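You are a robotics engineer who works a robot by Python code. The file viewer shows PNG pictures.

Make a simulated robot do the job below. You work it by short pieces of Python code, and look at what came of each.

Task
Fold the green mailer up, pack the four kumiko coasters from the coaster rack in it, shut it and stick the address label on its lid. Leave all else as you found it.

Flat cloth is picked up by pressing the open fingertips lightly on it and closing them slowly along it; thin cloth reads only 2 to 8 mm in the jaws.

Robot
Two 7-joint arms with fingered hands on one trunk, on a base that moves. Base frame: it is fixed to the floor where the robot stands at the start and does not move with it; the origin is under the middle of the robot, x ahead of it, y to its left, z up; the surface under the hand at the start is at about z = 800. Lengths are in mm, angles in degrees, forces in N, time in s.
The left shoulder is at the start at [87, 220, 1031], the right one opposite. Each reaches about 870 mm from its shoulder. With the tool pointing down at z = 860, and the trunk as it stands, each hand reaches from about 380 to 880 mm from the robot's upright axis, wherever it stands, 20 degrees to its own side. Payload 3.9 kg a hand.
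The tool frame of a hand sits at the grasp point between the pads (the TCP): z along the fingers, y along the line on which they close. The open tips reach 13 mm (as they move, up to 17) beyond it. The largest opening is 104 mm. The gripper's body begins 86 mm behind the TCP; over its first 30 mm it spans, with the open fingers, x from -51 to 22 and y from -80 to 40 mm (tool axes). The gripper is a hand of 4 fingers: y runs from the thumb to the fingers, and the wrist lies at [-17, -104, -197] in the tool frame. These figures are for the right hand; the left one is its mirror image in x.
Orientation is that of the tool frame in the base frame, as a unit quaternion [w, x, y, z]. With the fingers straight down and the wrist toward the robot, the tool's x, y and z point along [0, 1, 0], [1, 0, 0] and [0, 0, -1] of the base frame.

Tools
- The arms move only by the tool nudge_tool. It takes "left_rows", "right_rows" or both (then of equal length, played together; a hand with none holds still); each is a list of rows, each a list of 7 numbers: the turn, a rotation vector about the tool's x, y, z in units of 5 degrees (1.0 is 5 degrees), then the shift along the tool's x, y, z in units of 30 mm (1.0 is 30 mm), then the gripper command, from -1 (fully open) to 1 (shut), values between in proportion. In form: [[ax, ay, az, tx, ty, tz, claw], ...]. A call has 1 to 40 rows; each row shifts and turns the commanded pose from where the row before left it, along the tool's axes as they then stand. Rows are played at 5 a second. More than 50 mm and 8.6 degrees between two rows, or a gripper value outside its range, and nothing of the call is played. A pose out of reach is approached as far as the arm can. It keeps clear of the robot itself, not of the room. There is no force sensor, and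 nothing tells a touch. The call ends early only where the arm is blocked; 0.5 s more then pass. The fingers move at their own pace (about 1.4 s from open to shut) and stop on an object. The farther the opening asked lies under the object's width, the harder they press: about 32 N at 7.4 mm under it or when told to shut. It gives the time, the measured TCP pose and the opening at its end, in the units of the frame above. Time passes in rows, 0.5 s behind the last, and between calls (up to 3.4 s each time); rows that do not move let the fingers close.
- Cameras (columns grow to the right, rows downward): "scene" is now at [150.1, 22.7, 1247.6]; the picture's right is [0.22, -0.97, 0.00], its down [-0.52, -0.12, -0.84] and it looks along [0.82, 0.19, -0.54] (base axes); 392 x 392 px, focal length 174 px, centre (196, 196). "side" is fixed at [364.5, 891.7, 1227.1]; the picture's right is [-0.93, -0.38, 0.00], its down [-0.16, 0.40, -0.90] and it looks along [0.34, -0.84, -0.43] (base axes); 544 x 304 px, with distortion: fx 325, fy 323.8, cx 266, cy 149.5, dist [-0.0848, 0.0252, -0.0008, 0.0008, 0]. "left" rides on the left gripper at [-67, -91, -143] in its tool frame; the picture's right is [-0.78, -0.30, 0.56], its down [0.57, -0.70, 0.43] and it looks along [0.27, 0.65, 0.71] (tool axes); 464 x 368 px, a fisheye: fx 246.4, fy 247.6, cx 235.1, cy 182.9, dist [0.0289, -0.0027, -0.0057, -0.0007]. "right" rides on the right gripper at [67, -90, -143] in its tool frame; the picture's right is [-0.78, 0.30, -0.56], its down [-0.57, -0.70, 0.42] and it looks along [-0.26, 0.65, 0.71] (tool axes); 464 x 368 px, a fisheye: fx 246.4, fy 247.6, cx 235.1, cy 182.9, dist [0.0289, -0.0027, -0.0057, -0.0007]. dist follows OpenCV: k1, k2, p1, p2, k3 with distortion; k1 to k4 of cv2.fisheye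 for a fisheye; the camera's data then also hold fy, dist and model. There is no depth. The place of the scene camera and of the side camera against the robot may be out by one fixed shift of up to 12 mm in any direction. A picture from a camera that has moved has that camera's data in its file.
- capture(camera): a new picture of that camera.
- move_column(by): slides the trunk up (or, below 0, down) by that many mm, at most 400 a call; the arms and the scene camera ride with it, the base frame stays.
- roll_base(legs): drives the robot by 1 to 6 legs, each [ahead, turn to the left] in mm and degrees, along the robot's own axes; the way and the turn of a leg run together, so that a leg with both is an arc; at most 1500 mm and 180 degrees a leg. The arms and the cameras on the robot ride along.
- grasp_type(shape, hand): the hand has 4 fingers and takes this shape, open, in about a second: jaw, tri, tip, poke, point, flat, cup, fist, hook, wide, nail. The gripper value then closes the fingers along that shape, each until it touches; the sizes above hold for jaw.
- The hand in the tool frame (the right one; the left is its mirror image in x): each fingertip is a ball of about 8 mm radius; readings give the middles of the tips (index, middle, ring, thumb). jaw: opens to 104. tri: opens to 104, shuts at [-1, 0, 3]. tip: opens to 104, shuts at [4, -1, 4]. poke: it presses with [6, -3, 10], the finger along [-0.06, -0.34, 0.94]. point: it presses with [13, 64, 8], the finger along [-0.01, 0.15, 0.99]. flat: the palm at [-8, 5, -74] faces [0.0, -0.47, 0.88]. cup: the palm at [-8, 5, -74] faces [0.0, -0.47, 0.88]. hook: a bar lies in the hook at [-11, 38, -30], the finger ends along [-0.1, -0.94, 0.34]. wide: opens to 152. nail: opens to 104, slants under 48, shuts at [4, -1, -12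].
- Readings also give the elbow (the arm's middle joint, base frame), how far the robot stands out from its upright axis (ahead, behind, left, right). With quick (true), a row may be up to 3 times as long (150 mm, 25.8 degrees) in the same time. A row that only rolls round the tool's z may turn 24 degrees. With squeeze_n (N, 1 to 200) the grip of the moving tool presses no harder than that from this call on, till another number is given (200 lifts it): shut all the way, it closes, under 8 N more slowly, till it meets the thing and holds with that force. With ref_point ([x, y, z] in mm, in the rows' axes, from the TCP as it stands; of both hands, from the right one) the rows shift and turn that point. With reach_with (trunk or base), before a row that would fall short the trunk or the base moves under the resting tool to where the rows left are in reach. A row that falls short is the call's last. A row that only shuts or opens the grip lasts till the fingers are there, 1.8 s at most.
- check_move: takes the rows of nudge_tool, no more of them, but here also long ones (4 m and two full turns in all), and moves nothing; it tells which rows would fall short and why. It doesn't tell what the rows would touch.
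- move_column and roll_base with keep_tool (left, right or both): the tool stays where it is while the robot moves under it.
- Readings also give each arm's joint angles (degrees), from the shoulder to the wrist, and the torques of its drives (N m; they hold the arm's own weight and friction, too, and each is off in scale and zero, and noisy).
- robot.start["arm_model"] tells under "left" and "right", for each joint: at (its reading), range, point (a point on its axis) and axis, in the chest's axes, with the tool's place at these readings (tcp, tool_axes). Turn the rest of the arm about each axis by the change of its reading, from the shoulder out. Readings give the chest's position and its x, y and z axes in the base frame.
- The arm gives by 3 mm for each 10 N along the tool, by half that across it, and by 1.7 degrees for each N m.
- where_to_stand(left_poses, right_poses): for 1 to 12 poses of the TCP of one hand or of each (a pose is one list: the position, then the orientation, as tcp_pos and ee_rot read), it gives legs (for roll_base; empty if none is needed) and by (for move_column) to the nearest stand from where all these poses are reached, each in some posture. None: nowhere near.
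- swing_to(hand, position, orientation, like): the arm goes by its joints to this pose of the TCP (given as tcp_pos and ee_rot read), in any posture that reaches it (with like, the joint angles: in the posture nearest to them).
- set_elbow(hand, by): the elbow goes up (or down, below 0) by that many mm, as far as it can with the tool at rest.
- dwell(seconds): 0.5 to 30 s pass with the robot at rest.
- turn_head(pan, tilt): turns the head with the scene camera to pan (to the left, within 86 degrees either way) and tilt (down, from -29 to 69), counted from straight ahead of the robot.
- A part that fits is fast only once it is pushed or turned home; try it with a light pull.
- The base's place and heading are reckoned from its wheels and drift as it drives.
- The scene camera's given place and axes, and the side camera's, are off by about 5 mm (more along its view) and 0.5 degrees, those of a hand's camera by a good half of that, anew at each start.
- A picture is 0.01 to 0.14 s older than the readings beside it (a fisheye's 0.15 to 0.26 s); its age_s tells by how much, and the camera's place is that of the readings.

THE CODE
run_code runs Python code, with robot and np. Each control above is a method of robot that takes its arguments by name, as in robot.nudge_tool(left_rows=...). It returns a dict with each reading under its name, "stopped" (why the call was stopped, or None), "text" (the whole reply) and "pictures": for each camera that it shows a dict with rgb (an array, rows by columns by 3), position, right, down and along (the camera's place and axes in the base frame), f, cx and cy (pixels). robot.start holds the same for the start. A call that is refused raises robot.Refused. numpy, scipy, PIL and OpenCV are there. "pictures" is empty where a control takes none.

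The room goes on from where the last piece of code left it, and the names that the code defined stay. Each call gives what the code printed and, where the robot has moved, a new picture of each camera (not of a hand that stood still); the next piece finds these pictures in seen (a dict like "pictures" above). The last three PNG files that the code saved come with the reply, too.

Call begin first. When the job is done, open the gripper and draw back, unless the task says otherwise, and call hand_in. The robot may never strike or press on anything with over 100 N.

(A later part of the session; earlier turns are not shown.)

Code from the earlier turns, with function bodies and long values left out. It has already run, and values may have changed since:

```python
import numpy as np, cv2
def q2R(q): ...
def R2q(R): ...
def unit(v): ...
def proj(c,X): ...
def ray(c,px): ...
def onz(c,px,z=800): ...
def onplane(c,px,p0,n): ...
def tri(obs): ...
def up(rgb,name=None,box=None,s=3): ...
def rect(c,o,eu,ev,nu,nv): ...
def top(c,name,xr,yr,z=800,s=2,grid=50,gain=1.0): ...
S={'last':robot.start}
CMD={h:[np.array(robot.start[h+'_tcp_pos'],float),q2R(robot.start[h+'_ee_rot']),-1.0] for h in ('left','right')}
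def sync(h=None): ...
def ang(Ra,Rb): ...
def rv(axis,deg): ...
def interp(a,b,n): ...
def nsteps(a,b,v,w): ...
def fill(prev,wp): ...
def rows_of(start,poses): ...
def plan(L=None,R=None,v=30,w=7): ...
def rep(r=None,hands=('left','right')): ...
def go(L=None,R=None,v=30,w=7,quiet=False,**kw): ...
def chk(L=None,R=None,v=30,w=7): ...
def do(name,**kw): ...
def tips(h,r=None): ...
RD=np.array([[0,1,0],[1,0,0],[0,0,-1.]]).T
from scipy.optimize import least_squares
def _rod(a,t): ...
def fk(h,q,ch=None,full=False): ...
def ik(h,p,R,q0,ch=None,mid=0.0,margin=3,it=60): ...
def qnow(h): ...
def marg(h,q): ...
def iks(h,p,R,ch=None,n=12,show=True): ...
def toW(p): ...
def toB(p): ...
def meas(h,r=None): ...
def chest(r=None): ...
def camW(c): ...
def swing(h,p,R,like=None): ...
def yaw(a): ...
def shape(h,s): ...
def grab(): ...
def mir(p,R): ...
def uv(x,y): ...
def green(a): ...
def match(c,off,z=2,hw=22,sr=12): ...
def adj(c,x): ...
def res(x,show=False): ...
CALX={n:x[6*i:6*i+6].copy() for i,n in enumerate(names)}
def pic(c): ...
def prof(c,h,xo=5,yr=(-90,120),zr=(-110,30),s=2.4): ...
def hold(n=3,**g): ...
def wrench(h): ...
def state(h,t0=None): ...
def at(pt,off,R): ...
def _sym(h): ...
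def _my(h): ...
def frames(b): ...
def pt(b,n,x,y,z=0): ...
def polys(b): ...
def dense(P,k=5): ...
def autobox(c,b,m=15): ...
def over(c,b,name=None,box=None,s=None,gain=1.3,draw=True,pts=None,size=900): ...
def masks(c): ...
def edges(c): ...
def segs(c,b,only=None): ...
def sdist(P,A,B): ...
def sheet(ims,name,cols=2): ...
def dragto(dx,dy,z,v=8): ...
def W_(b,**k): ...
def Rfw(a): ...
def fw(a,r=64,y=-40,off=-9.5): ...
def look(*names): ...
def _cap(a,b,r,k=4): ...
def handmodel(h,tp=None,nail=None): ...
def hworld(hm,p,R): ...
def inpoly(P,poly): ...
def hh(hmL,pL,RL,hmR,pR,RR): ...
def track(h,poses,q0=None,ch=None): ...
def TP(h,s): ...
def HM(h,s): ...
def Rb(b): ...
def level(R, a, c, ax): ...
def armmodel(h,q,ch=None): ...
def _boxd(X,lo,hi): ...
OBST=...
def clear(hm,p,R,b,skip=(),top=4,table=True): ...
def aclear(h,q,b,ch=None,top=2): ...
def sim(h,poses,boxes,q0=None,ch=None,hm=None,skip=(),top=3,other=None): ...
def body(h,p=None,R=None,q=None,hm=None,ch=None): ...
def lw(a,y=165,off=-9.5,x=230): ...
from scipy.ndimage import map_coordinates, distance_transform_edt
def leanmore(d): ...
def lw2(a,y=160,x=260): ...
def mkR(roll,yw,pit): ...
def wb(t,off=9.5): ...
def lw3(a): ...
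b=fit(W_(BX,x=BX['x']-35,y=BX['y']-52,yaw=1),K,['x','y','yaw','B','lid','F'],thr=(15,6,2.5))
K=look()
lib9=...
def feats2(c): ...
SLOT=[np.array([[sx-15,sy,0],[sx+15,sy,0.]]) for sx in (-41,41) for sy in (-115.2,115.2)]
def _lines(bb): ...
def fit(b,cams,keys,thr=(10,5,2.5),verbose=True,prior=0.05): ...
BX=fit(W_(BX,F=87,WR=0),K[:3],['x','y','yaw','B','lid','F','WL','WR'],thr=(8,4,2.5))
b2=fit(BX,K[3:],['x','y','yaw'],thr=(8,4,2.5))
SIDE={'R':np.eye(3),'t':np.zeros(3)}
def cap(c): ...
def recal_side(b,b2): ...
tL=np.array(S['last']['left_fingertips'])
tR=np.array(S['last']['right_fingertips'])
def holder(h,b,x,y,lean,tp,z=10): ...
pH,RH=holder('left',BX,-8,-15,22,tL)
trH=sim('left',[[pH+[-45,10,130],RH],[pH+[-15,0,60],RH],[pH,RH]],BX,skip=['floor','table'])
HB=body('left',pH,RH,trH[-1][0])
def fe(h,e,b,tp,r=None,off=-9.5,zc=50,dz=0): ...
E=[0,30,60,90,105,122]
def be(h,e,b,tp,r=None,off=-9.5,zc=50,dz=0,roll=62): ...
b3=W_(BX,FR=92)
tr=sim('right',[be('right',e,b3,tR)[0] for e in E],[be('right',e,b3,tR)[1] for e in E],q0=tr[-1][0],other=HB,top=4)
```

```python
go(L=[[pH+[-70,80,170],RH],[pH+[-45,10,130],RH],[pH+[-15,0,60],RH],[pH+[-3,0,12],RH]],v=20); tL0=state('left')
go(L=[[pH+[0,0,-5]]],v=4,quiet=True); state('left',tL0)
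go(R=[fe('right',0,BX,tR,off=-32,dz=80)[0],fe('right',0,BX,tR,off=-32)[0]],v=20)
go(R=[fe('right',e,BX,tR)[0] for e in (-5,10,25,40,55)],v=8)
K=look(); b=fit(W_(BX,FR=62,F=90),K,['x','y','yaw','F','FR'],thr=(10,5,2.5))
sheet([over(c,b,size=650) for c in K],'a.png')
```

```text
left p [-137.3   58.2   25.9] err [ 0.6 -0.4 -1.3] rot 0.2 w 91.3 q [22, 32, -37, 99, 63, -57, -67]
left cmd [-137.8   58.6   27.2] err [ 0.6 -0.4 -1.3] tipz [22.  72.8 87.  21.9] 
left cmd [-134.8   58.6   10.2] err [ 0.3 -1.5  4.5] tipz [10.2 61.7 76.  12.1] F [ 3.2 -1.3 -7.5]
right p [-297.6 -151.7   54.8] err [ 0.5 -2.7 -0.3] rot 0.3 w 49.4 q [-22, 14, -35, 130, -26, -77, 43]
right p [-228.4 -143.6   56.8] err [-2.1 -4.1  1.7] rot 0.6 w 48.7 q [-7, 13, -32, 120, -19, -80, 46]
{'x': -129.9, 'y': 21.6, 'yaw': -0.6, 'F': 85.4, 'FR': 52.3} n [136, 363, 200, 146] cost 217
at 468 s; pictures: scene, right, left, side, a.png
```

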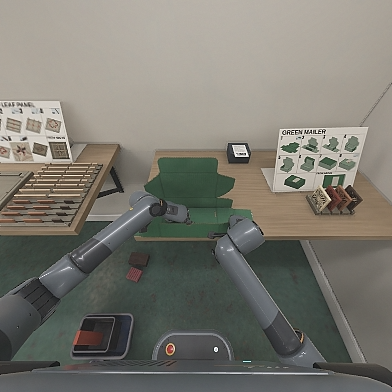

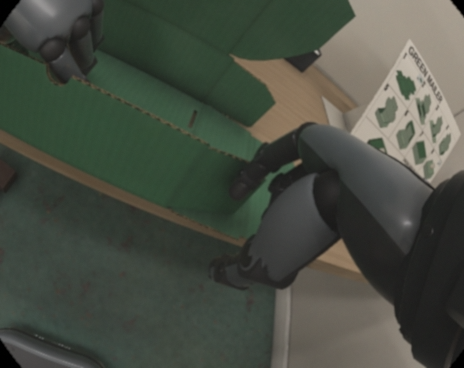

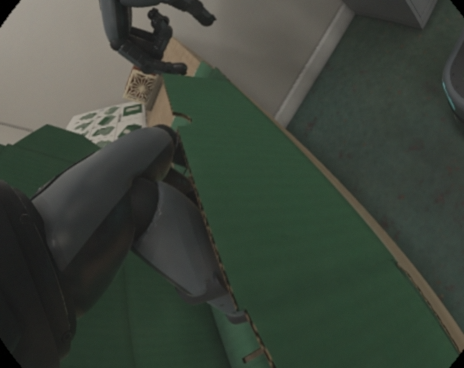

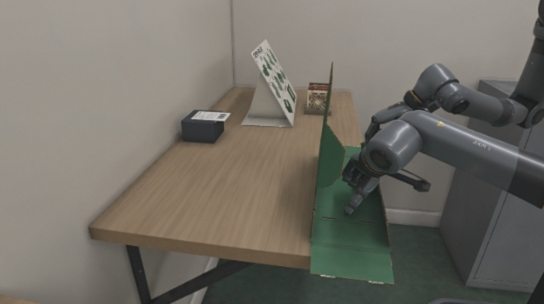

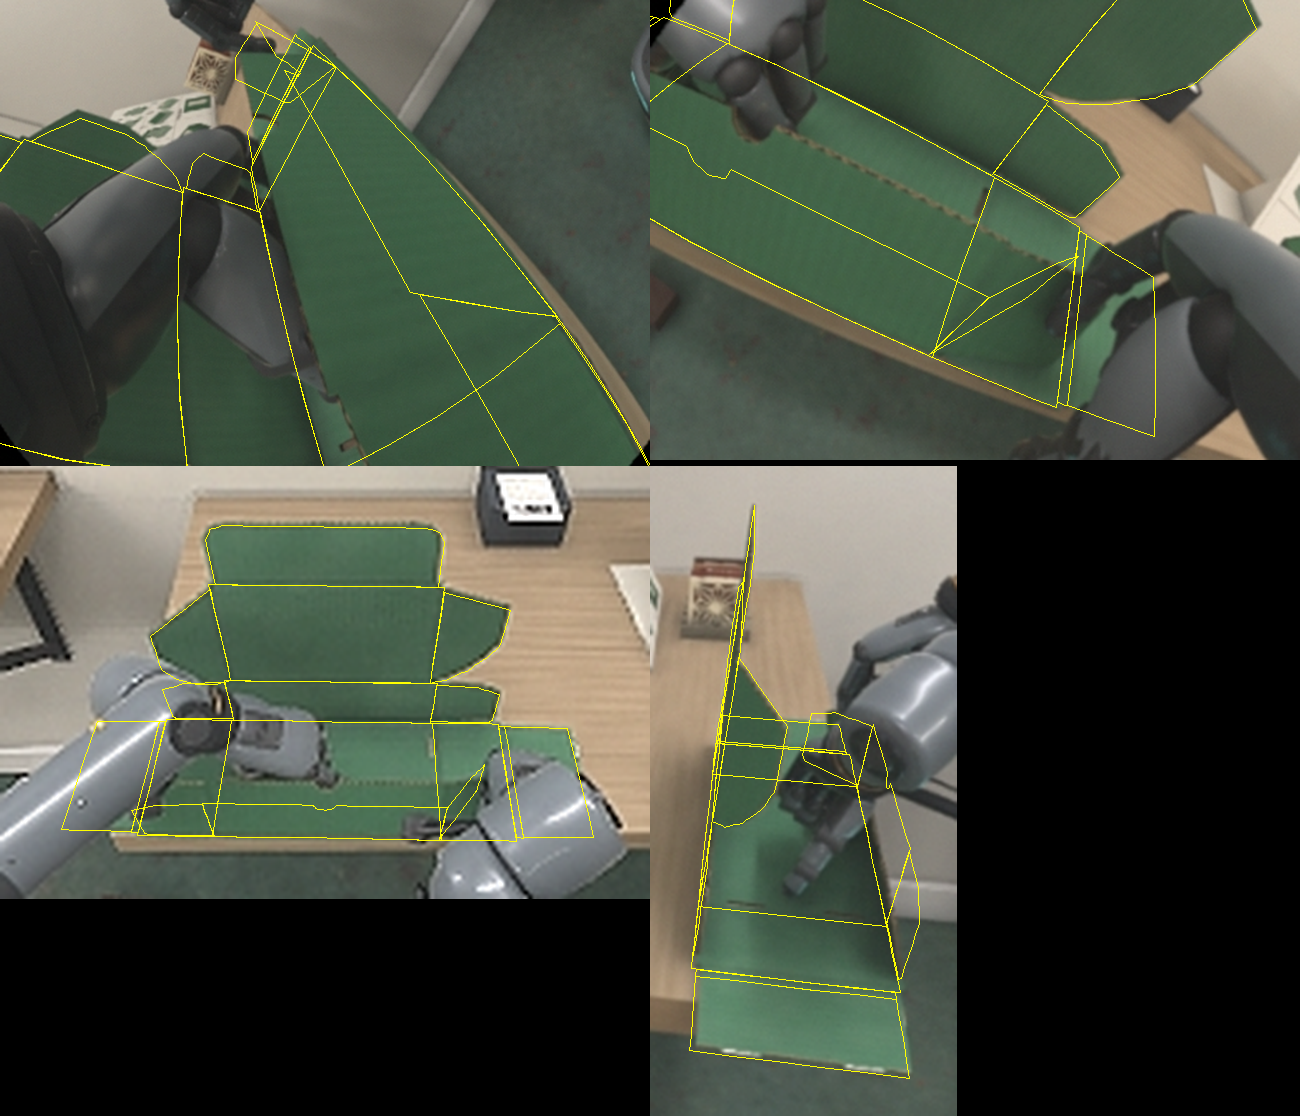

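```python
b=fit(W_(b,FR=8,F=113),K,['x','y','yaw','F','FR'],thr=(10,5,2.5))
go(R=[fe('right',e,BX,tR)[0] for e in (40,20,0)]+[fe('right',0,BX,tR,off=-25)[0]],v=10)
K=look(); b=fit(W_(b,FR=0,F=89),K,['x','y','yaw','F','FR','B'],thr=(10,5,2.5))
sheet([over(c,b,size=650) for c in K],'a.png')
```

```text
{'x': -130.0, 'y': 22.7, 'yaw': -0.9, 'F': 112.8, 'FR': 6.4} n [223, 494, 202, 140] cost 227
right p [-292.3 -150.1   54.2] err [-1.1 -0.5 -0.9] rot 0.4 w 50.7 q [-19, 17, -36, 129, -24, -78, 46]
{'x': -129.1, 'y': 19.7, 'yaw': -0.1, 'F': 88.5, 'FR': 4.9, 'B': 94.1} n [290, 700, 247, 134] cost 235
at 477 s; pictures: scene, right, left, side, a.png
```

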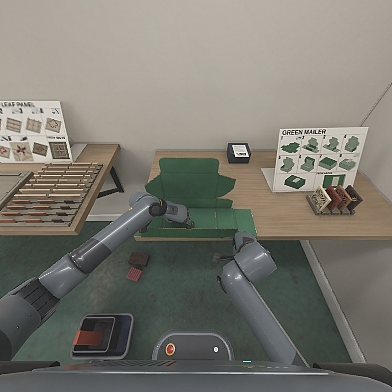

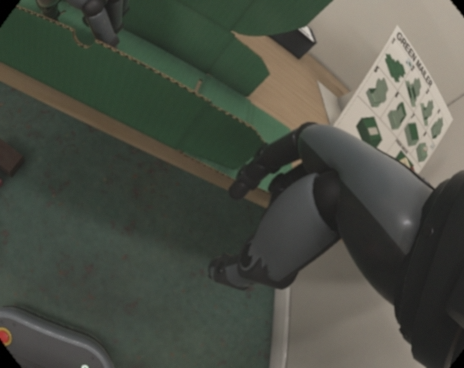

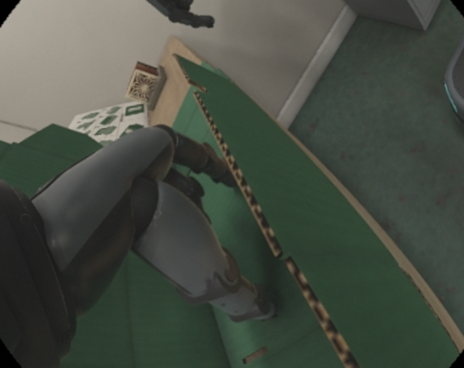

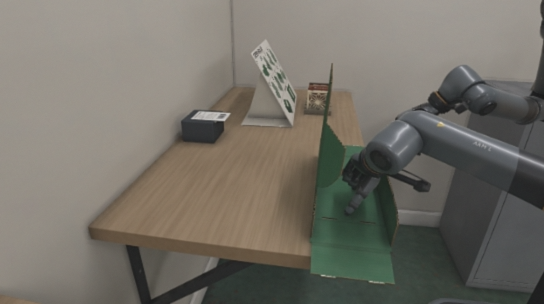

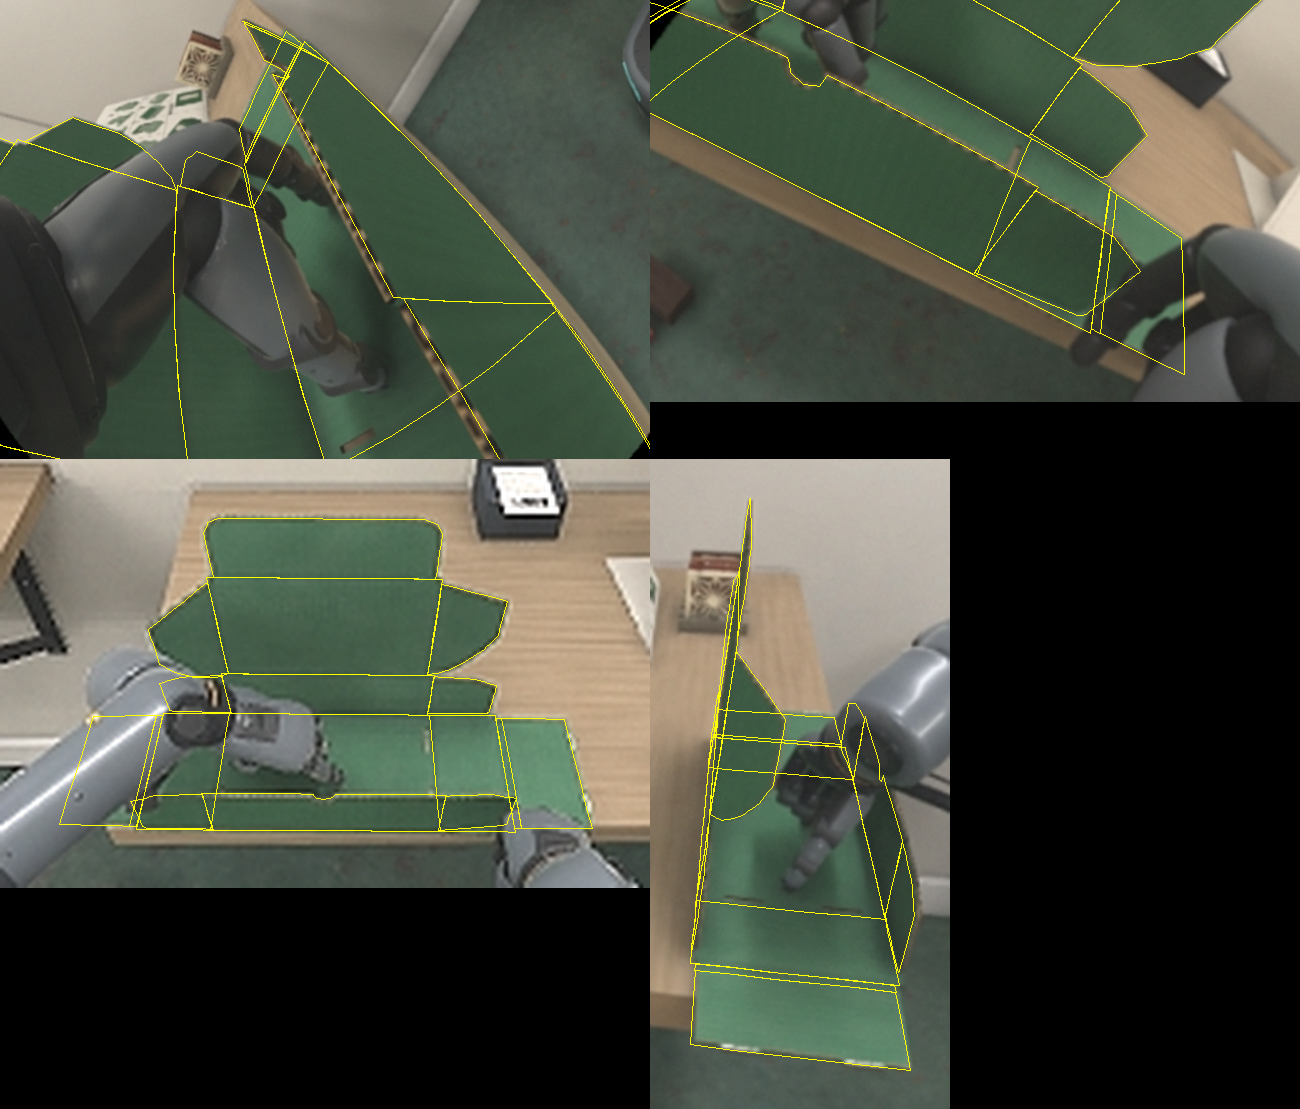

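```python
BX=b
go(R=[[CMD['right'][0]+[-15,-40,60]]],quiet=True)
shape('right','point'); do('dwell',seconds=0.8); hold(2,right=-1)
tR=np.array(S['last']['right_fingertips'])
def fe(h,e,b,tp,r=None,off=-9.5,zc=15,dz=0):
    s=1 if h=='left' else -1; n='FL' if s>0 else 'FR'
    r=r or np.interp(e,[0,95,125],[58,57,63]); bb=W_(b,F=90,**{n:e}); R=Rb(b)@yaw(-s*np.interp(e,[0,125],[25,85]))@rv([0,1,0],-8)@RD
    return [at(pt(bb,n,-77.3-zc,s*(118+r),off)+[0,0,dz],tp[0],R),R],bb
def be(h,e,b,tp,r=None,off=-9.5,zc=15,dz=0):
    s=1 if h=='left' else -1; n='BL' if s>0 else 'BR'
    r=r or np.interp(e,[0,95,125],[60,57,63]); bb=W_(b,B=91.5,**{n:e}); R=Rb(b)@yaw(-s*np.interp(e,[0,40,125],[112,100,72]))@rv([0,1,0],-12)@RD
    return [at(pt(bb,n,77.3+zc,s*(118+r),off)+[0,0,dz],tp[0],R),R],bb
HB=body('left')
E=[0,30,60,90,105,124]
print('front ear'); tr=sim('right',[fe('right',e,BX,tR)[0] for e in E],[fe('right',e,BX,tR)[1] for e in E],other=HB,top=4,skip=[('t0','FR')])
b3=W_(BX,FR=92)
print('back ear'); tr=sim('right',[be('right',e,b3,tR)[0] for e in E],[be('right',e,b3,tR)[1] for e in E],q0=tr[-1][0],other=HB,top=5,skip=[('t0','BR'),'table'])
```

```text
right point [[12.8, 63.5, -0.9], [-10.6, -8.6, -50.2], [-30.4, -8.9, -55.8], [21.3, 32.0, -27.7]]
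right w 96.0 [[12.8, 63.5, -0.9], [-11.3, -6.4, -55.8], [-30.3, -9.9, -63.0], [19.0, 30.5, -25.8]]
front ear
  [-19, 46, -29, 125, 13, -40, 21] m19  [('wr-FR', 184), ('wr-IR', 204)] [('f0-FR', -3), ('t0-OR', 8), ('t0-table', 15), ('f0-OR', 16)] ('f0', 'f0', 149)
  [-3, 61, -36, 119, 39, -31, 8] m25  [('wr-table', 168), ('wr-IR', 170)] [('f0-FR', -3), ('t0-OR', 6), ('t0-table', 8), ('f0-OR', 15)] ('f0', 'f0', 138)
  [19, 66, -50, 110, 71, -27, -18] m33  [('wr-table', 140), ('wr-IR', 146)] [('f0-FR', -2), ('t0-OR', 6), ('t0-table', 8), ('f0-OR', 15)] ('f0', 'f0', 119)
  [28, 59, -49, 99, 92, -40, -46] m44  [('wr-table', 131), ('wr-IR', 135)] [('f0-FR', -2), ('t0-OR', 6), ('t0-floor', 7), ('t0-table', 8)] ('f0', 'f0', 92)
  [29, 52, -45, 93, 94, -49, -55] m50  [('wr-WR', 112), ('fore-WR', 115)] [('f0-FR', -2), ('t0-floor', 6), ('t0-OR', 8), ('t0-table', 8)] ('f0', 'f0', 77)
  [32, 45, -42, 86, 94, -59, -64] m56  [('wr-WR', 78), ('fore-WR', 81)] [('f0-FR', -2), ('t0-floor', 6), ('t0-table', 8), ('f0-floor', 15)] ('f0', 'f0', 56)
back ear
  [63, 22, -33, 17, 91, -96, -115] m15 UNREACH 86 4 [('wr-card', 43), ('fore-WR', 90)] [('wrist-card', -2), ('f0-BR', 0), ('t0-OR', 8), ('f0-OR', 17), ('t0-SR', 20)] ('f0', 'f0', 179)
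  [60, 23, -28, 17, 91, -91, -111] m15 UNREACH 38 2 [('wr-card', 50), ('fore-card', 82)] [('f0-BR', 0), ('t0-OR', 5), ('th-IR', 12), ('f0-OR', 14), ('wrist-card', 16)] ('f0', 'f0', 159)
  [61, -15, -104, 5, 161, -112, -127] m3 UNREACH 392 70 [('wr-F', -9), ('wr-floor', -3)] [('f0-BR', -1), ('t0-OR', 5), ('th-IR', 11), ('th-SR', 12), ('f0-OR', 14)] ('fore', 'palm', -55)
  [-63, -20, -144, 5, 81, -112, -169] m3 UNREACH 1109 171 [('upper-F', 549), ('upper-FR', 550)] [('f0-BR', -1), ('t0-OR', 4), ('t0-floor', 6), ('th-OR', 11), ('f0-OR', 13)] ('f0', 'f0', 102)
  [86, 37, -138, 58, -145, -47, -123] m8  [('fore-WR', 68), ('wr-WR', 98)] [('f0-BR', -1), ('t0-floor', 4), ('t0-OR', 7), ('th-OR', 11), ('f0-FR', 13)] ('f0', 'f0', 87)
  [87, 41, -133, 66, -146, -36, -121] m13  [('fore-WR', 55), ('wr-WR', 88)] [('f0-BR', -2), ('t3-FR', 3), ('t0-floor', 4), ('th-FR', 8), ('f0-FR', 11)] ('f0', 'f0', 70)
at 484 s; pictures: scene, right, side
```

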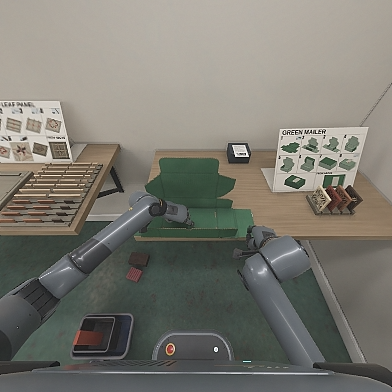

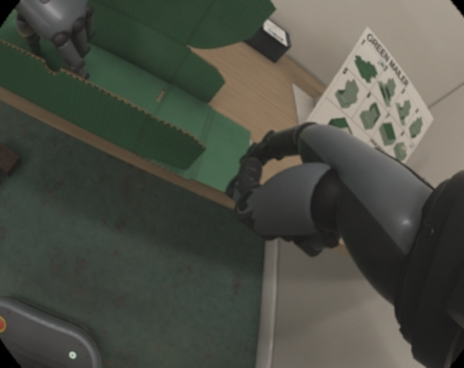

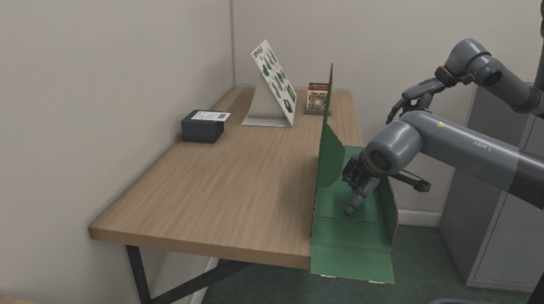

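```python
def fe(h,e,b,tp,r=None,off=-9.5,zc=16,dz=0):
    s=1 if h=='left' else -1; n='FL' if s>0 else 'FR'
    r=r or np.interp(e,[0,95,125],[60,57,63]); bb=W_(b,F=90,**{n:e}); R=Rb(b)@yaw(-s*np.interp(e,[0,125],[35,85]))@rv([0,1,0],-17)@RD
    return [at(pt(bb,n,-77.3-zc,s*(118+r),off)+[0,0,dz],tp[0],R),R],bb
tr=sim('right',[fe('right',e,BX,tR)[0] for e in E],[fe('right',e,BX,tR)[1] for e in E],other=HB,top=4,skip=[('t0','FR')])
go(L=[[CMD['left'][0]+[0,0,-3]]],quiet=True); state('left',tL0)
go(R=[fe('right',0,BX,tR,off=-25,dz=40)[0],fe('right',0,BX,tR,off=-25)[0]],v=15)
go(R=[fe('right',e,BX,tR)[0] for e in (0,10,20,35,50)],v=7)
K=look(); b=fit(W_(BX,FR=47,F=91),K,['x','y','yaw','F','FR'],thr=(10,5,2.5))
sheet([over(c,b,size=650) for c in K],'a.png')
```

```text
[-18, 55, -31, 120, 25, -19, 11] m23  [('wr-table', 182), ('wr-IR', 186)] [('f0-FR', 0), ('t0-OR', 9), ('t0-table', 16), ('f0-OR', 18)] ('f0', 'f0', 152)
  [10, 72, -55, 113, 50, -6, 2] m30  [('wr-table', 138), ('wr-IR', 152)] [('f0-FR', 0), ('t0-OR', 7), ('t0-table', 9), ('f2-IR', 15)] ('f0', 'f0', 142)
  [51, 73, -100, 100, 37, 15, 25] m43  [('wr-table', 114), ('wr-IR', 127)] [('f0-FR', 0), ('t0-OR', 7), ('th-SR', 9), ('th-OR', 9)] ('f0', 'f0', 122)
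  [52, 64, -98, 82, 4, 29, 53] m48  [('fore-table', 74), ('fore-IR', 97)] [('f0-FR', 0), ('t0-OR', 7), ('t0-floor', 8), ('th-OR', 9)] ('f0', 'f0', 95)
  [49, 58, -91, 73, -11, 37, 62] m56  [('fore-table', 58), ('fore-IR', 84)] [('f0-FR', 0), ('t0-floor', 7), ('t0-OR', 9), ('th-OR', 9)] ('f0', 'f0', 79)
  [49, 52, -86, 64, -21, 47, 66] m61  [('fore-table', 56), ('fore-IR', 75)] [('f0-FR', 0), ('t0-floor', 7), ('th-OR', 9), ('t0-table', 9)] ('f0', 'f0', 58)
left cmd [-134.8   58.6    7.2] err [ 0.7 -2.1 10.3] tipz [11.4 64.4 78.7 12.9] F [  0.1  -1.2 -17.9]
right p [-274.2 -205.9   -2.6] err [-0.2 -2.7 -0.5] rot 0.3 w 96.0 q [-23, 51, -26, 123, 30, -22, 1]
right p [-192.2 -202.2   -2.9] err [ 0.1 -2.3 -0.8] rot 0.3 w 96.0 q [21, 71, -55, 108, 102, -16, -47]
{'x': -128.8, 'y': 19.3, 'yaw': 0.0, 'F': 87.2, 'FR': 47.0} n [286, 440, 253, 127] cost 240
at 497 s; pictures: scene, right, side, a.png
```

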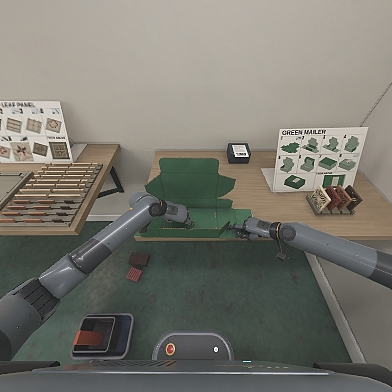

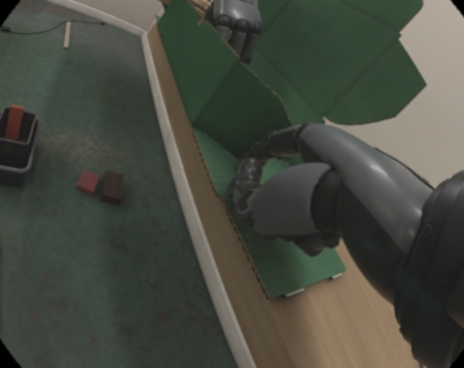

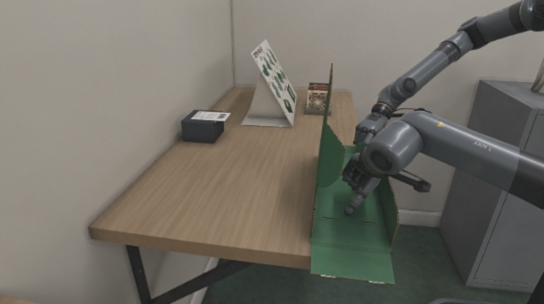

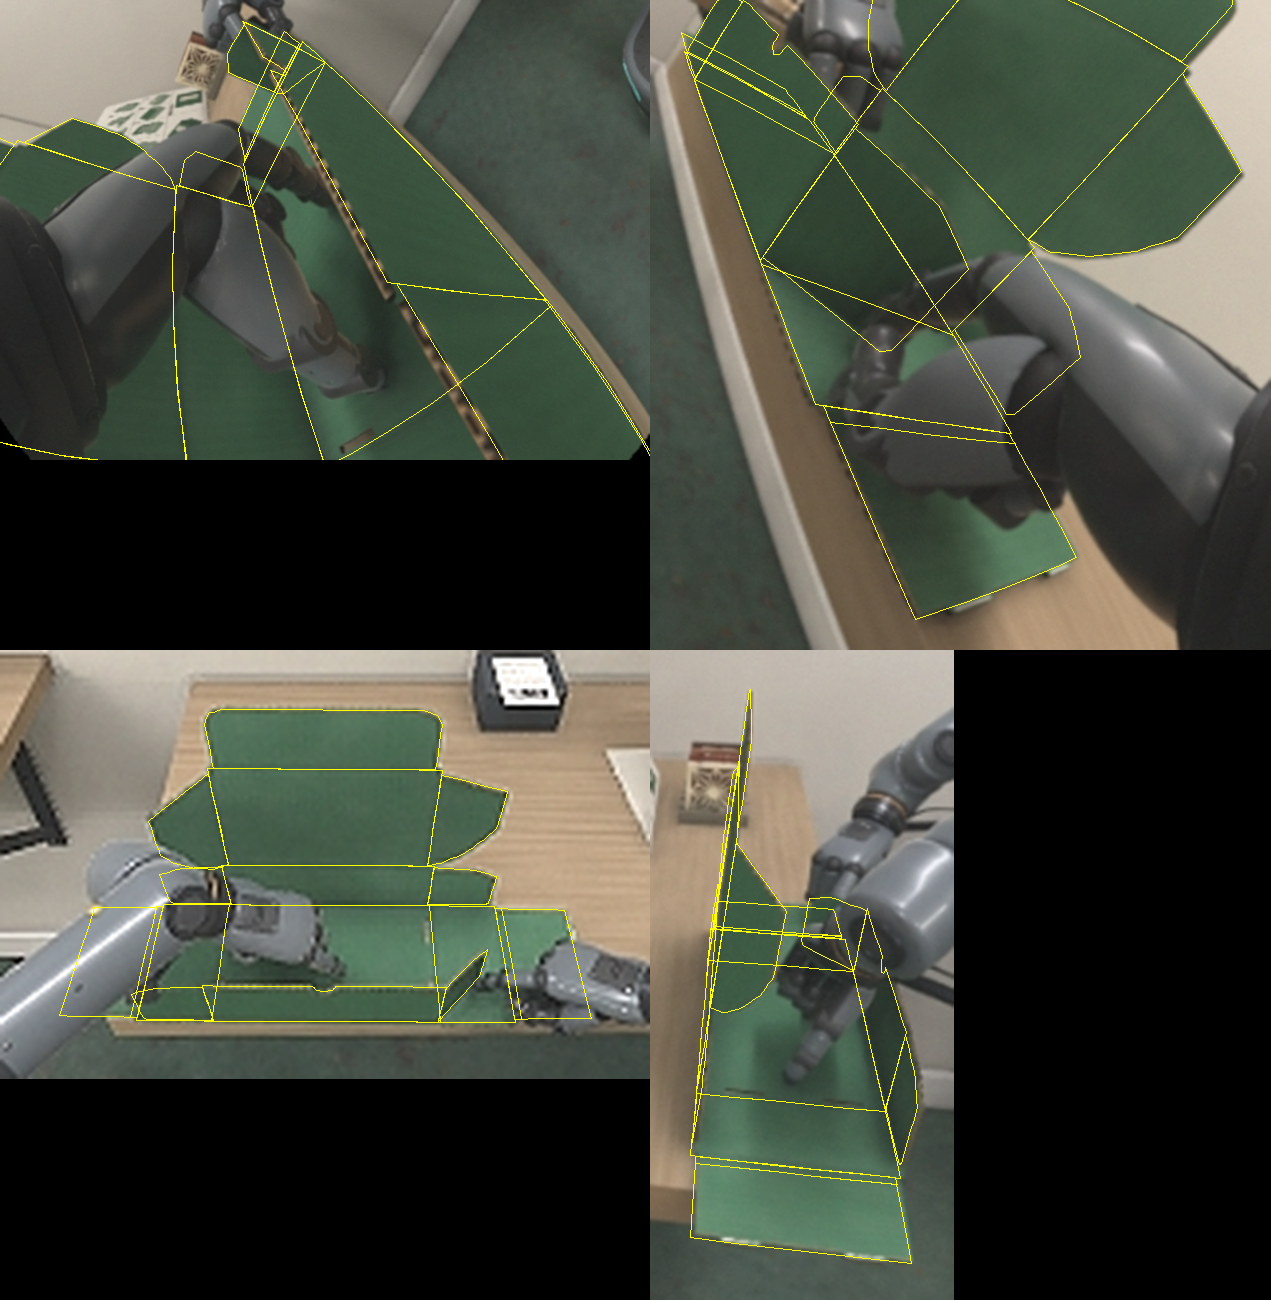

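```python
go(R=[fe('right',e,BX,tR)[0] for e in (65,80,95,110,123)],v=7)
K=look(); b=fit(W_(BX,FR=120,F=88),K,['x','y','yaw','F','FR'],thr=(10,5,2.5))
ims=[over(c,b,size=650) for c in K[1:3]]
go(R=[fe('right',e,BX,tR)[0] for e in (110,95,80,70)],v=10)
K=look(); b=fit(W_(b,FR=92),K,['x','y','yaw','F','FR'],thr=(12,5,2.5))
sheet(ims+[over(c,b,size=650) for c in K[1:3]],'a.png')
```

```text
right p [-142.2 -135.7   -2.1] err [ 0.1 -2.1  0. ] rot 0.4 w 96.0 q [34, 48, -47, 80, 113, -54, -78]
{'x': -130.0, 'y': 19.3, 'yaw': -0.2, 'F': 86.4, 'FR': 130.3} n [204, 204, 199, 94] cost 154
right p [-170.2 -188.7   -2.3] err [ 1.5 -2.1 -0.2] rot 0.5 w 95.9 q [23, 64, -49, 99, 109, -29, -60]
{'x': -128.5, 'y': 19.2, 'yaw': 0.1, 'F': 86.8, 'FR': 103.7} n [166, 536, 270, 122] cost 295
at 514 s; pictures: scene, right, side, a.png
```

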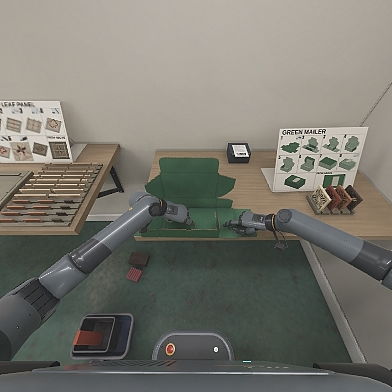

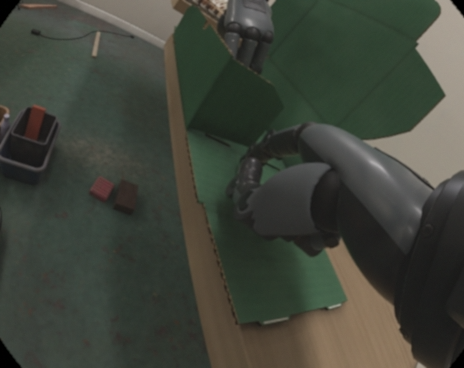

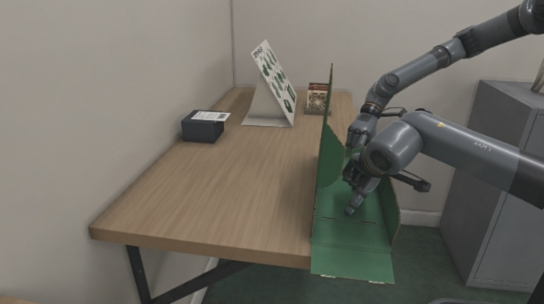

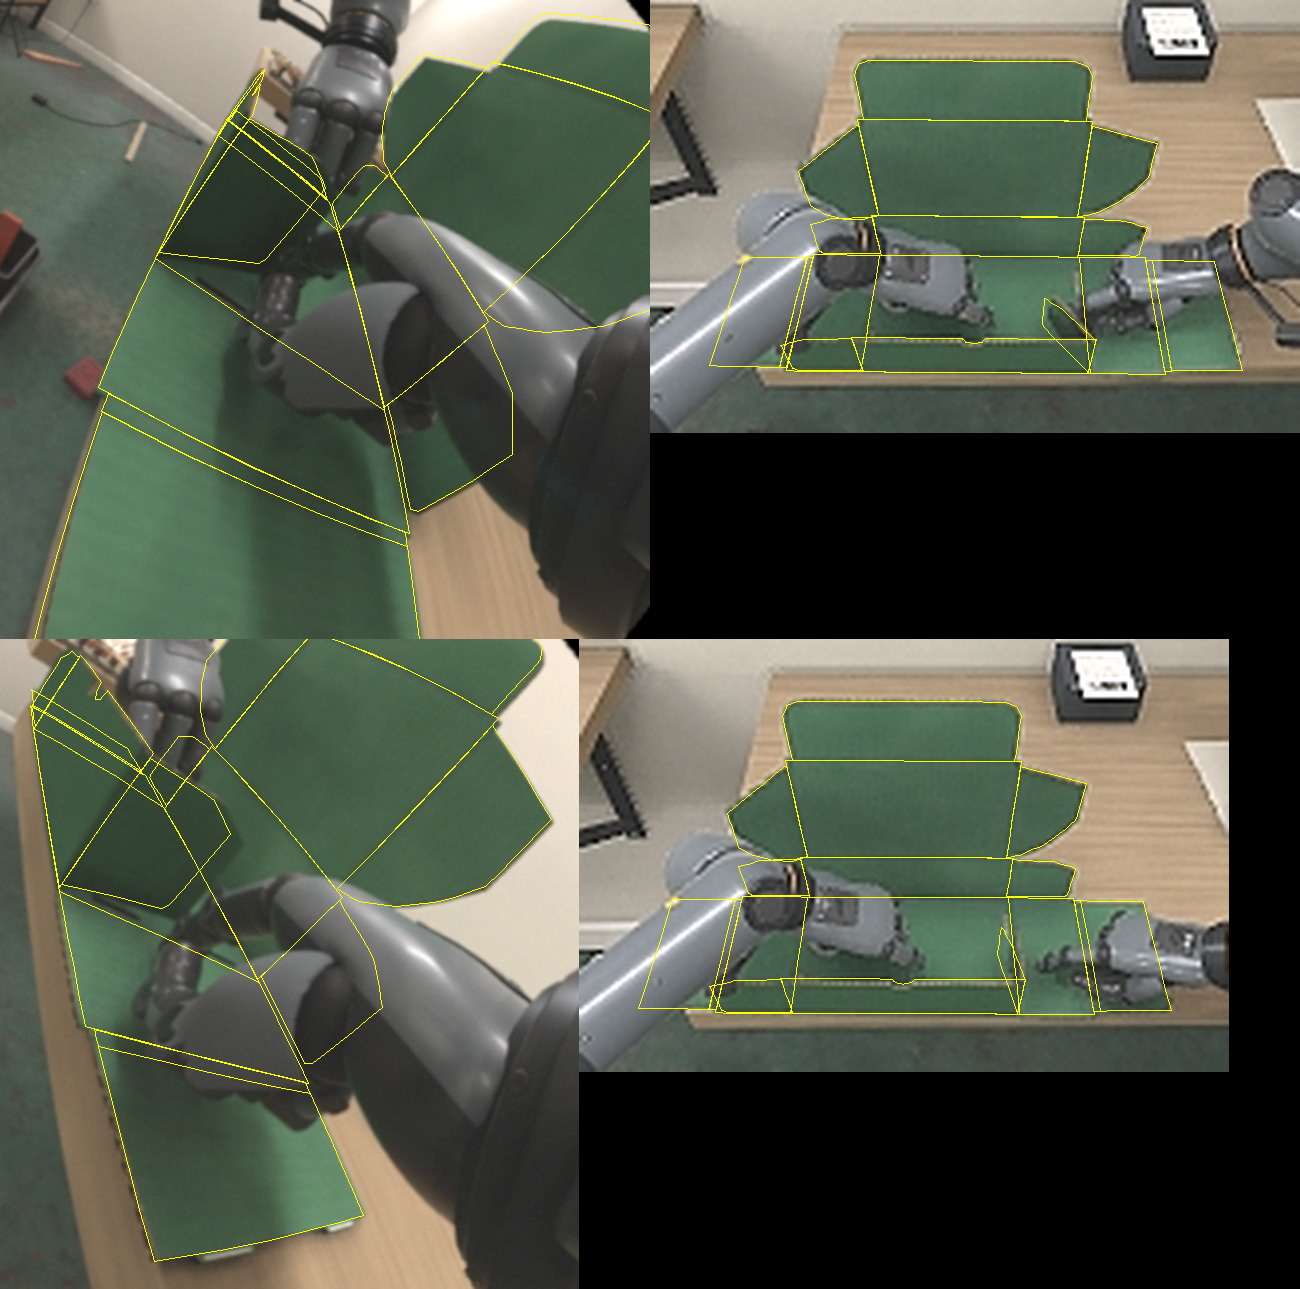

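```python
lib10=r'''
def gradimg(c):
    a=cv2.GaussianBlur(np.log(c['rgb'].astype(np.float32)+12),(0,0),0.9)
    return np.sqrt(sum(cv2.Sobel(a[...,i],cv2.CV_32F,1,0)**2+cv2.Sobel(a[...,i],cv2.CV_32F,0,1)**2 for i in range(3)))
def scan(b,cams,key,vals,panels=None):
    panels=panels or [key]; sc=np.zeros((len(cams),len(vals)))
    for i,c in enumerate(cams):
        g=np.minimum(gradimg(c),0.8)
        for j,v in enumerate(vals):
            P=polys(W_(b,**{key:v})); A=proj(c,np.vstack([dense(P[n],10) for n in panels]))
            sc[i,j]=map_coordinates(g,[A[:,1]-0.5,A[:,0]-0.5],order=1,cval=0).mean()
    best=vals[int(sc.sum(0).argmax())]
    print(key,'best',best,'per cam',[vals[int(s.argmax())] for s in sc]); return float(best)
'''
open('lib10.py','w').write(lib10); exec(lib10)
v=scan(b,K[1:3],'FR',list(range(80,115)))
BX=W_(b,FR=v)
sheet([over(c,BX,size=700,box=bx) for c,bx in ((K[1],(150,0,350,200)),(K[2],(190,190,260,250)))],'a.png')
```

```text
FR best 94 per cam [94, 96]
at 514 s; pictures: a.png
```

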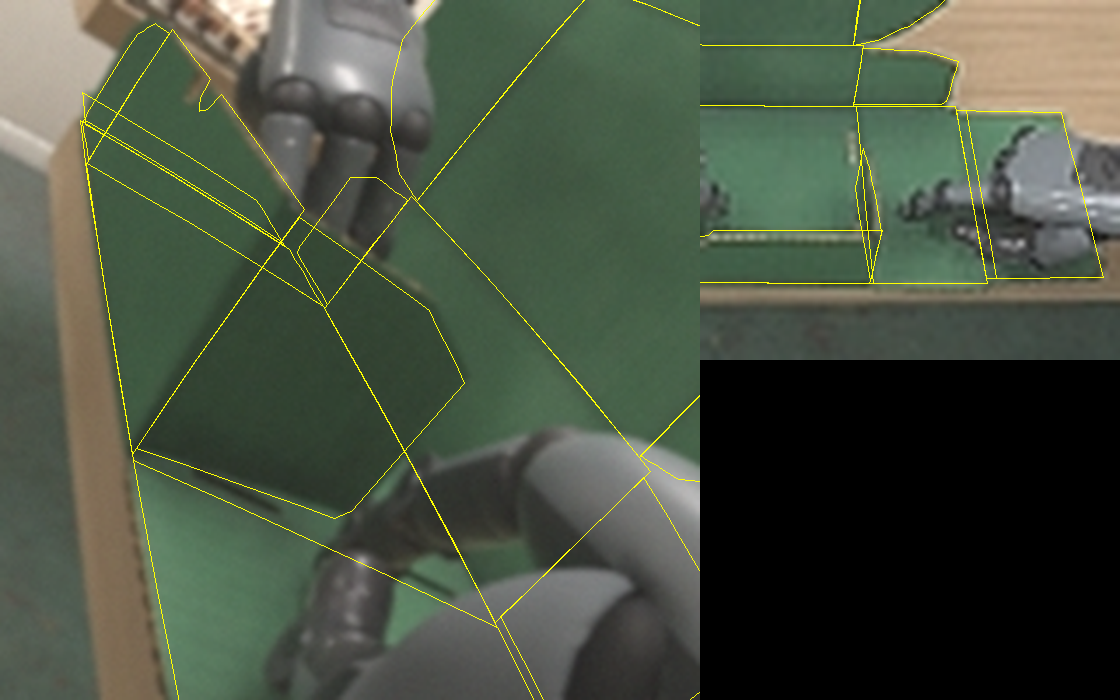

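```python
go(R=[[CMD['right'][0]+[10,-50,25]]],quiet=True)
def be(h,e,b,tp,r=None,off=-9.5,zc=16,dz=0):
    s=1 if h=='left' else -1; n='BL' if s>0 else 'BR'
    r=r or np.interp(e,[0,95,125],[62,57,62]); bb=W_(b,B=91.5,**{n:e})
    R=Rb(b)@rv([0,1,0],np.interp(e,[0,60],[12,0]))@yaw(-s*np.interp(e,[0,40,125],[92,90,76]))@rv([0,1,0],-17)@RD
    return [at(pt(bb,n,77.3+zc,s*(118+r),off)+[0,0,dz],tp[0],R),R],bb
cp,cR=chest(); ch=(cp+[70,0,-70],cR)
E=[0,30,60,90,105,123]
P=[CMD['right'][:2],be('right',0,BX,tR,r=110,off=-25,dz=15)[0]]+[be('right',e,BX,tR)[0] for e in E]
tr=sim('right',P,[BX,BX]+[be('right',e,BX,tR)[1] for e in E],ch=ch,other=HB,top=5,skip=[('t0','BR'),'table'])
sim('left',[CMD['left'][:2]],BX,ch=ch)
```

```text
[-2, 75, -18, 119, 109, -38, -54] m24  [('wr-table', 123), ('wr-rack', 154)] [('t0-OR', 32), ('t0-SR', 32), ('t0-IR', 33), ('th-IR', 34), ('f1-IR', 40)] ('f0', 'f0', 163)
  [68, 28, -18, 5, 88, -101, -102] m3 UNREACH 13 1 [('fore-card', -30), ('wr-card', -27)] [('wrist-card', -34), ('palm-card', 24), ('cam-card', 33), ('t0-IR', 34), ('th-IR', 35)] ('t0', 'f0', 231)
  [72, 15, 114, 15, -45, -102, -108] m13  [('wr-card', -18), ('fore-card', 10)] [('wrist-card', -18), ('f0-BR', 2), ('t0-OR', 9), ('th-IR', 13), ('f0-OR', 18)] ('t0', 'f0', 183)
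  [82, 2, 127, 48, -57, -105, -128] m9  [('fore-card', 15), ('wr-card', 27)] [('f0-BR', 1), ('t0-OR', 6), ('th-IR', 9), ('f1-IR', 13), ('f0-OR', 15)] ('t0', 'f0', 162)
  [88, -7, 129, 69, -53, -105, -138] m10  [('fore-card', 53), ('fore-WR', 72)] [('f0-BR', 1), ('t0-OR', 5), ('th-IR', 8), ('th-SR', 8), ('th-OR', 11)] ('f0', 'f0', 135)
  [92, -14, 132, 79, -50, -103, -138] m9  [('fore-WR', 66), ('fore-card', 88)] [('f0-BR', 0), ('t0-OR', 5), ('t0-floor', 7), ('th-OR', 7), ('f1-OR', 14)] ('f0', 'f0', 104)
  [94, -16, 135, 83, -49, -101, -138] m6  [('fore-WR', 60), ('wr-table', 98)] [('f0-BR', 0), ('t0-floor', 5), ('th-OR', 7), ('t0-OR', 7), ('f1-OR', 14)] ('f0', 'f0', 89)
  [97, -18, 138, 86, -48, -98, -136] m4  [('fore-WR', 54), ('fore-lid', 93)] [('f0-BR', 0), ('t0-floor', 5), ('th-OR', 7), ('t3-FR', 10), ('f1-OR', 14)] ('f0', 'f0', 73)
  [15, 41, -36, 119, 59, -59, -55] m24  [('wr-WL', 17), ('wr-lid', 70)] [('t0-floor', -9), ('t3-floor', -8), ('t0-table', -6)]
at 517 s; pictures: scene, right, side
```

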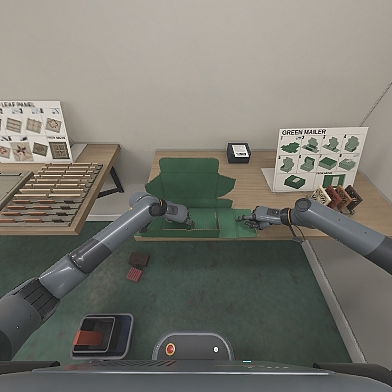

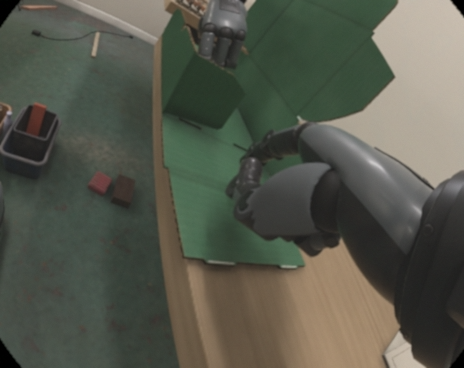

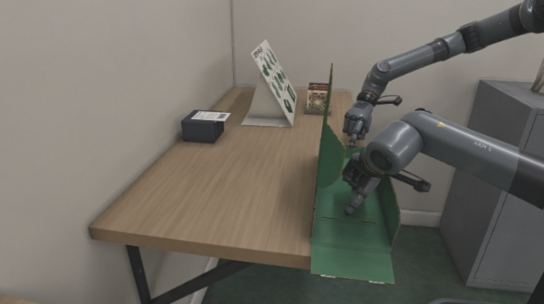

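```python
OBST.pop('card'); OBST.update({'cardA':((52,-860,0),(260,-385,90)),'cardB':((105,-860,90),(260,-385,180)),'cardC':((160,-860,180),(260,-380,275))})
def be(h,e,b,tp,r=None,off=-9.5,zc=16,dz=0):
    s=1 if h=='left' else -1; n='BL' if s>0 else 'BR'
    r=r or np.interp(e,[0,95,125],[62,57,62]); bb=W_(b,B=91.5,**{n:e})
    R=Rb(b)@rv([0,1,0],np.interp(e,[0,60],[5,0]))@yaw(-s*np.interp(e,[0,40,125],[86,84,74]))@rv([0,1,0],-15)@RD
    return [at(pt(bb,n,77.3+zc,s*(118+r),off)+[0,0,dz],tp[0],R),R],bb
ch=(cp+[80,0,-80],cR)
P=[CMD['right'][:2],be('right',0,BX,tR,r=95,off=-16,dz=10)[0]]+[be('right',e,BX,tR)[0] for e in E]
tr=sim('right',P,[BX,BX]+[be('right',e,BX,tR)[1] for e in E],ch=ch,other=HB,top=4,skip=[('t0','BR'),'table'])
tr=sim('left',[CMD['left'][:2]],BX,ch=ch)
```

```text
[-6, 77, -15, 122, 109, -38, -53] m22  [('wr-table', 123), ('wr-rack', 154)] [('t0-OR', 32), ('t0-SR', 32), ('t0-IR', 33), ('th-IR', 34)] ('f0', 'f0', 163)
  [38, 49, -29, 67, 110, -82, -77] m33  [('wr-cardA', 43), ('wr-cardB', 63)] [('f0-BR', 20), ('t0-IR', 24), ('t0-SR', 24), ('th-IR', 24)] ('t0', 'f0', 214)
  [36, 47, -28, 72, 107, -79, -73] m36  [('wr-cardA', 39), ('wr-cardB', 69)] [('f0-BR', 1), ('t0-OR', 9), ('th-IR', 12), ('f0-OR', 18)] ('t0', 'f0', 183)
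  [26, 50, -24, 86, 104, -74, -70] m40  [('wr-cardA', 74), ('wr-table', 102)] [('f0-BR', 1), ('t0-OR', 6), ('th-IR', 11), ('f0-OR', 15)] ('f0', 'f0', 162)
  [17, 52, -20, 99, 100, -68, -64] m45  [('wr-table', 103), ('wr-cardA', 112)] [('f0-BR', 0), ('t0-OR', 5), ('th-IR', 10), ('th-SR', 10)] ('f0', 'f0', 134)
  [13, 51, -21, 106, 94, -63, -57] m37  [('wr-table', 103), ('fore-WR', 113)] [('f0-BR', 0), ('t0-OR', 5), ('t0-floor', 7), ('th-OR', 9)] ('f0', 'f0', 104)
  [12, 50, -22, 109, 91, -60, -53] m34  [('wr-table', 104), ('fore-WR', 110)] [('f0-BR', 0), ('t0-floor', 5), ('t0-OR', 7), ('th-OR', 9)] ('f0', 'f0', 89)
  [12, 49, -24, 111, 86, -57, -47] m32  [('wr-WR', 101), ('wr-table', 105)] [('f0-BR', -1), ('t0-floor', 5), ('t3-FR', 9), ('th-OR', 9)] ('f0', 'f0', 73)
  [14, 41, -36, 122, 58, -60, -53] m21  [('wr-WL', 16), ('wr-lid', 70)] [('t0-floor', -9), ('t3-floor', -8), ('t0-table', -6)]
at 517 s; pictures: none, as the robot has not moved
```

```python
go(L=[[meas('left')[0]+[-3,0,20]]],R=[[CMD['right'][0]+[0,0,25]]],quiet=True)
do('roll_base',legs=[[80,0]],keep_tool='both'); do('move_column',by=-80,keep_tool='both'); rep(); print(chest()[0])
sync()
K=look(); b=fit(BX,K[:3],['x','y','yaw','B','F'],thr=(8,4,2.5)); b2=fit(b,K[3:],['x','y','yaw'],thr=(8,4,2.5))
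```

```text
left p [-137.4   55.9   35.8] err [ 0.6  0.4 -1.3] rot 0.2 w 101.8 q [14, 39, -33, 126, 58, -65, -51]
right p [-162.1 -237.4   46.3] err [-0.4 -0.8 -1.6] rot 0.3 w 95.9 q [7, 93, -29, 123, 130, -28, -63]
[-614.81865157    3.57606202  365.4       ]
{'x': -127.4, 'y': 20.4, 'yaw': -0.2, 'B': 93.0, 'F': 85.1} n [237, 370, 287] cost 219
{'x': -133.0, 'y': 27.5, 'yaw': -0.6} n [128] cost 7
at 525 s; pictures: scene, right, left, side
```

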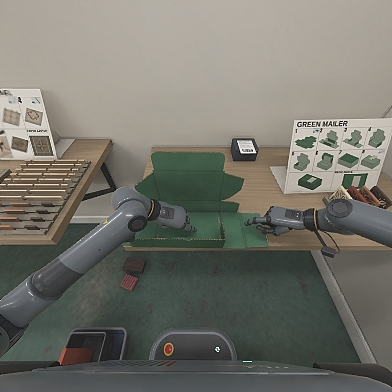

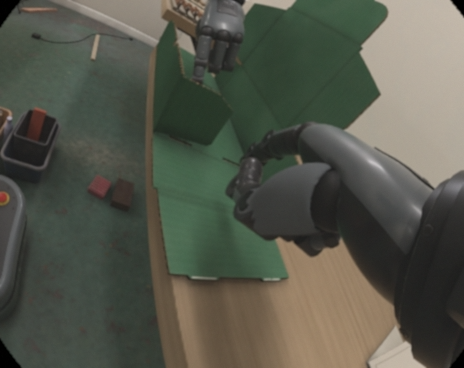

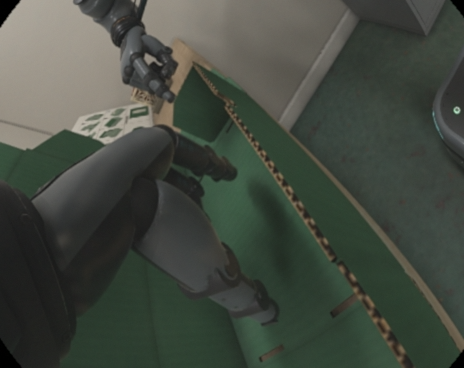

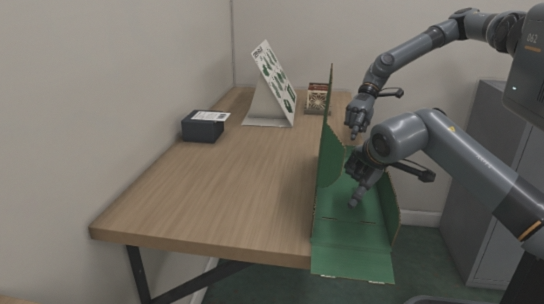

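```python
BX=b; recal_side(BX,W_(b2,y=BX['y']+2))
tL=np.array(S['last']['left_fingertips'])
pH,RH=holder('left',BX,-8,-10,22,tL)
go(L=[[pH+[-2,0,10],RH]],quiet=True); tL0=state('left'); go(L=[[pH+[0,0,-7]]],v=4,quiet=True); state('left',tL0)
go(R=[be('right',0,BX,tR,r=110,off=+20,dz=20)[0],be('right',0,BX,tR,r=100,off=-18,dz=8)[0],be('right',0,BX,tR,off=-18)[0]],v=12)
go(R=[be('right',e,BX,tR)[0] for e in (0,10,20,35,50,60)],v=7)
K=look(); b=fit(W_(BX,BR=57),K,['x','y','yaw','B','lid'],thr=(8,4,2.5)); b['BR']=scan(b,K[:3],'BR',list(range(0,80,2)))
sheet([over(c,b,size=650) for c in K[1:3]],'a.png')
```

```text
left cmd [-126.2   66.4   25.9] err [-0.3  1.   1. ] tipz [22.3 73.9 88.1 22.4] 
left cmd [-124.2   66.4    8.9] err [-0.6  1.   5.2] tipz [10.2 61.  75.3 10.2] F [ 3.5 -2.8 -9.7]
right p [ -25.  -219.8    1.1] err [1.5 2.  1.3] rot 0.3 w 95.9 q [43, 52, -41, 69, 118, -73, -77]
right p [ -92.6 -198.    -1.5] err [ 1.2 -0.2 -0.3] rot 0.5 w 0.1 q [28, 66, -40, 99, 116, -54, -69]
{'x': -128.4, 'y': 20.7, 'yaw': -0.2, 'B': 92.4, 'lid': -0.5} n [193, 381, 321, 150] cost 224
BR best 58 per cam [58, 56, 58]
at 539 s; pictures: scene, right, left, side, a.png
```

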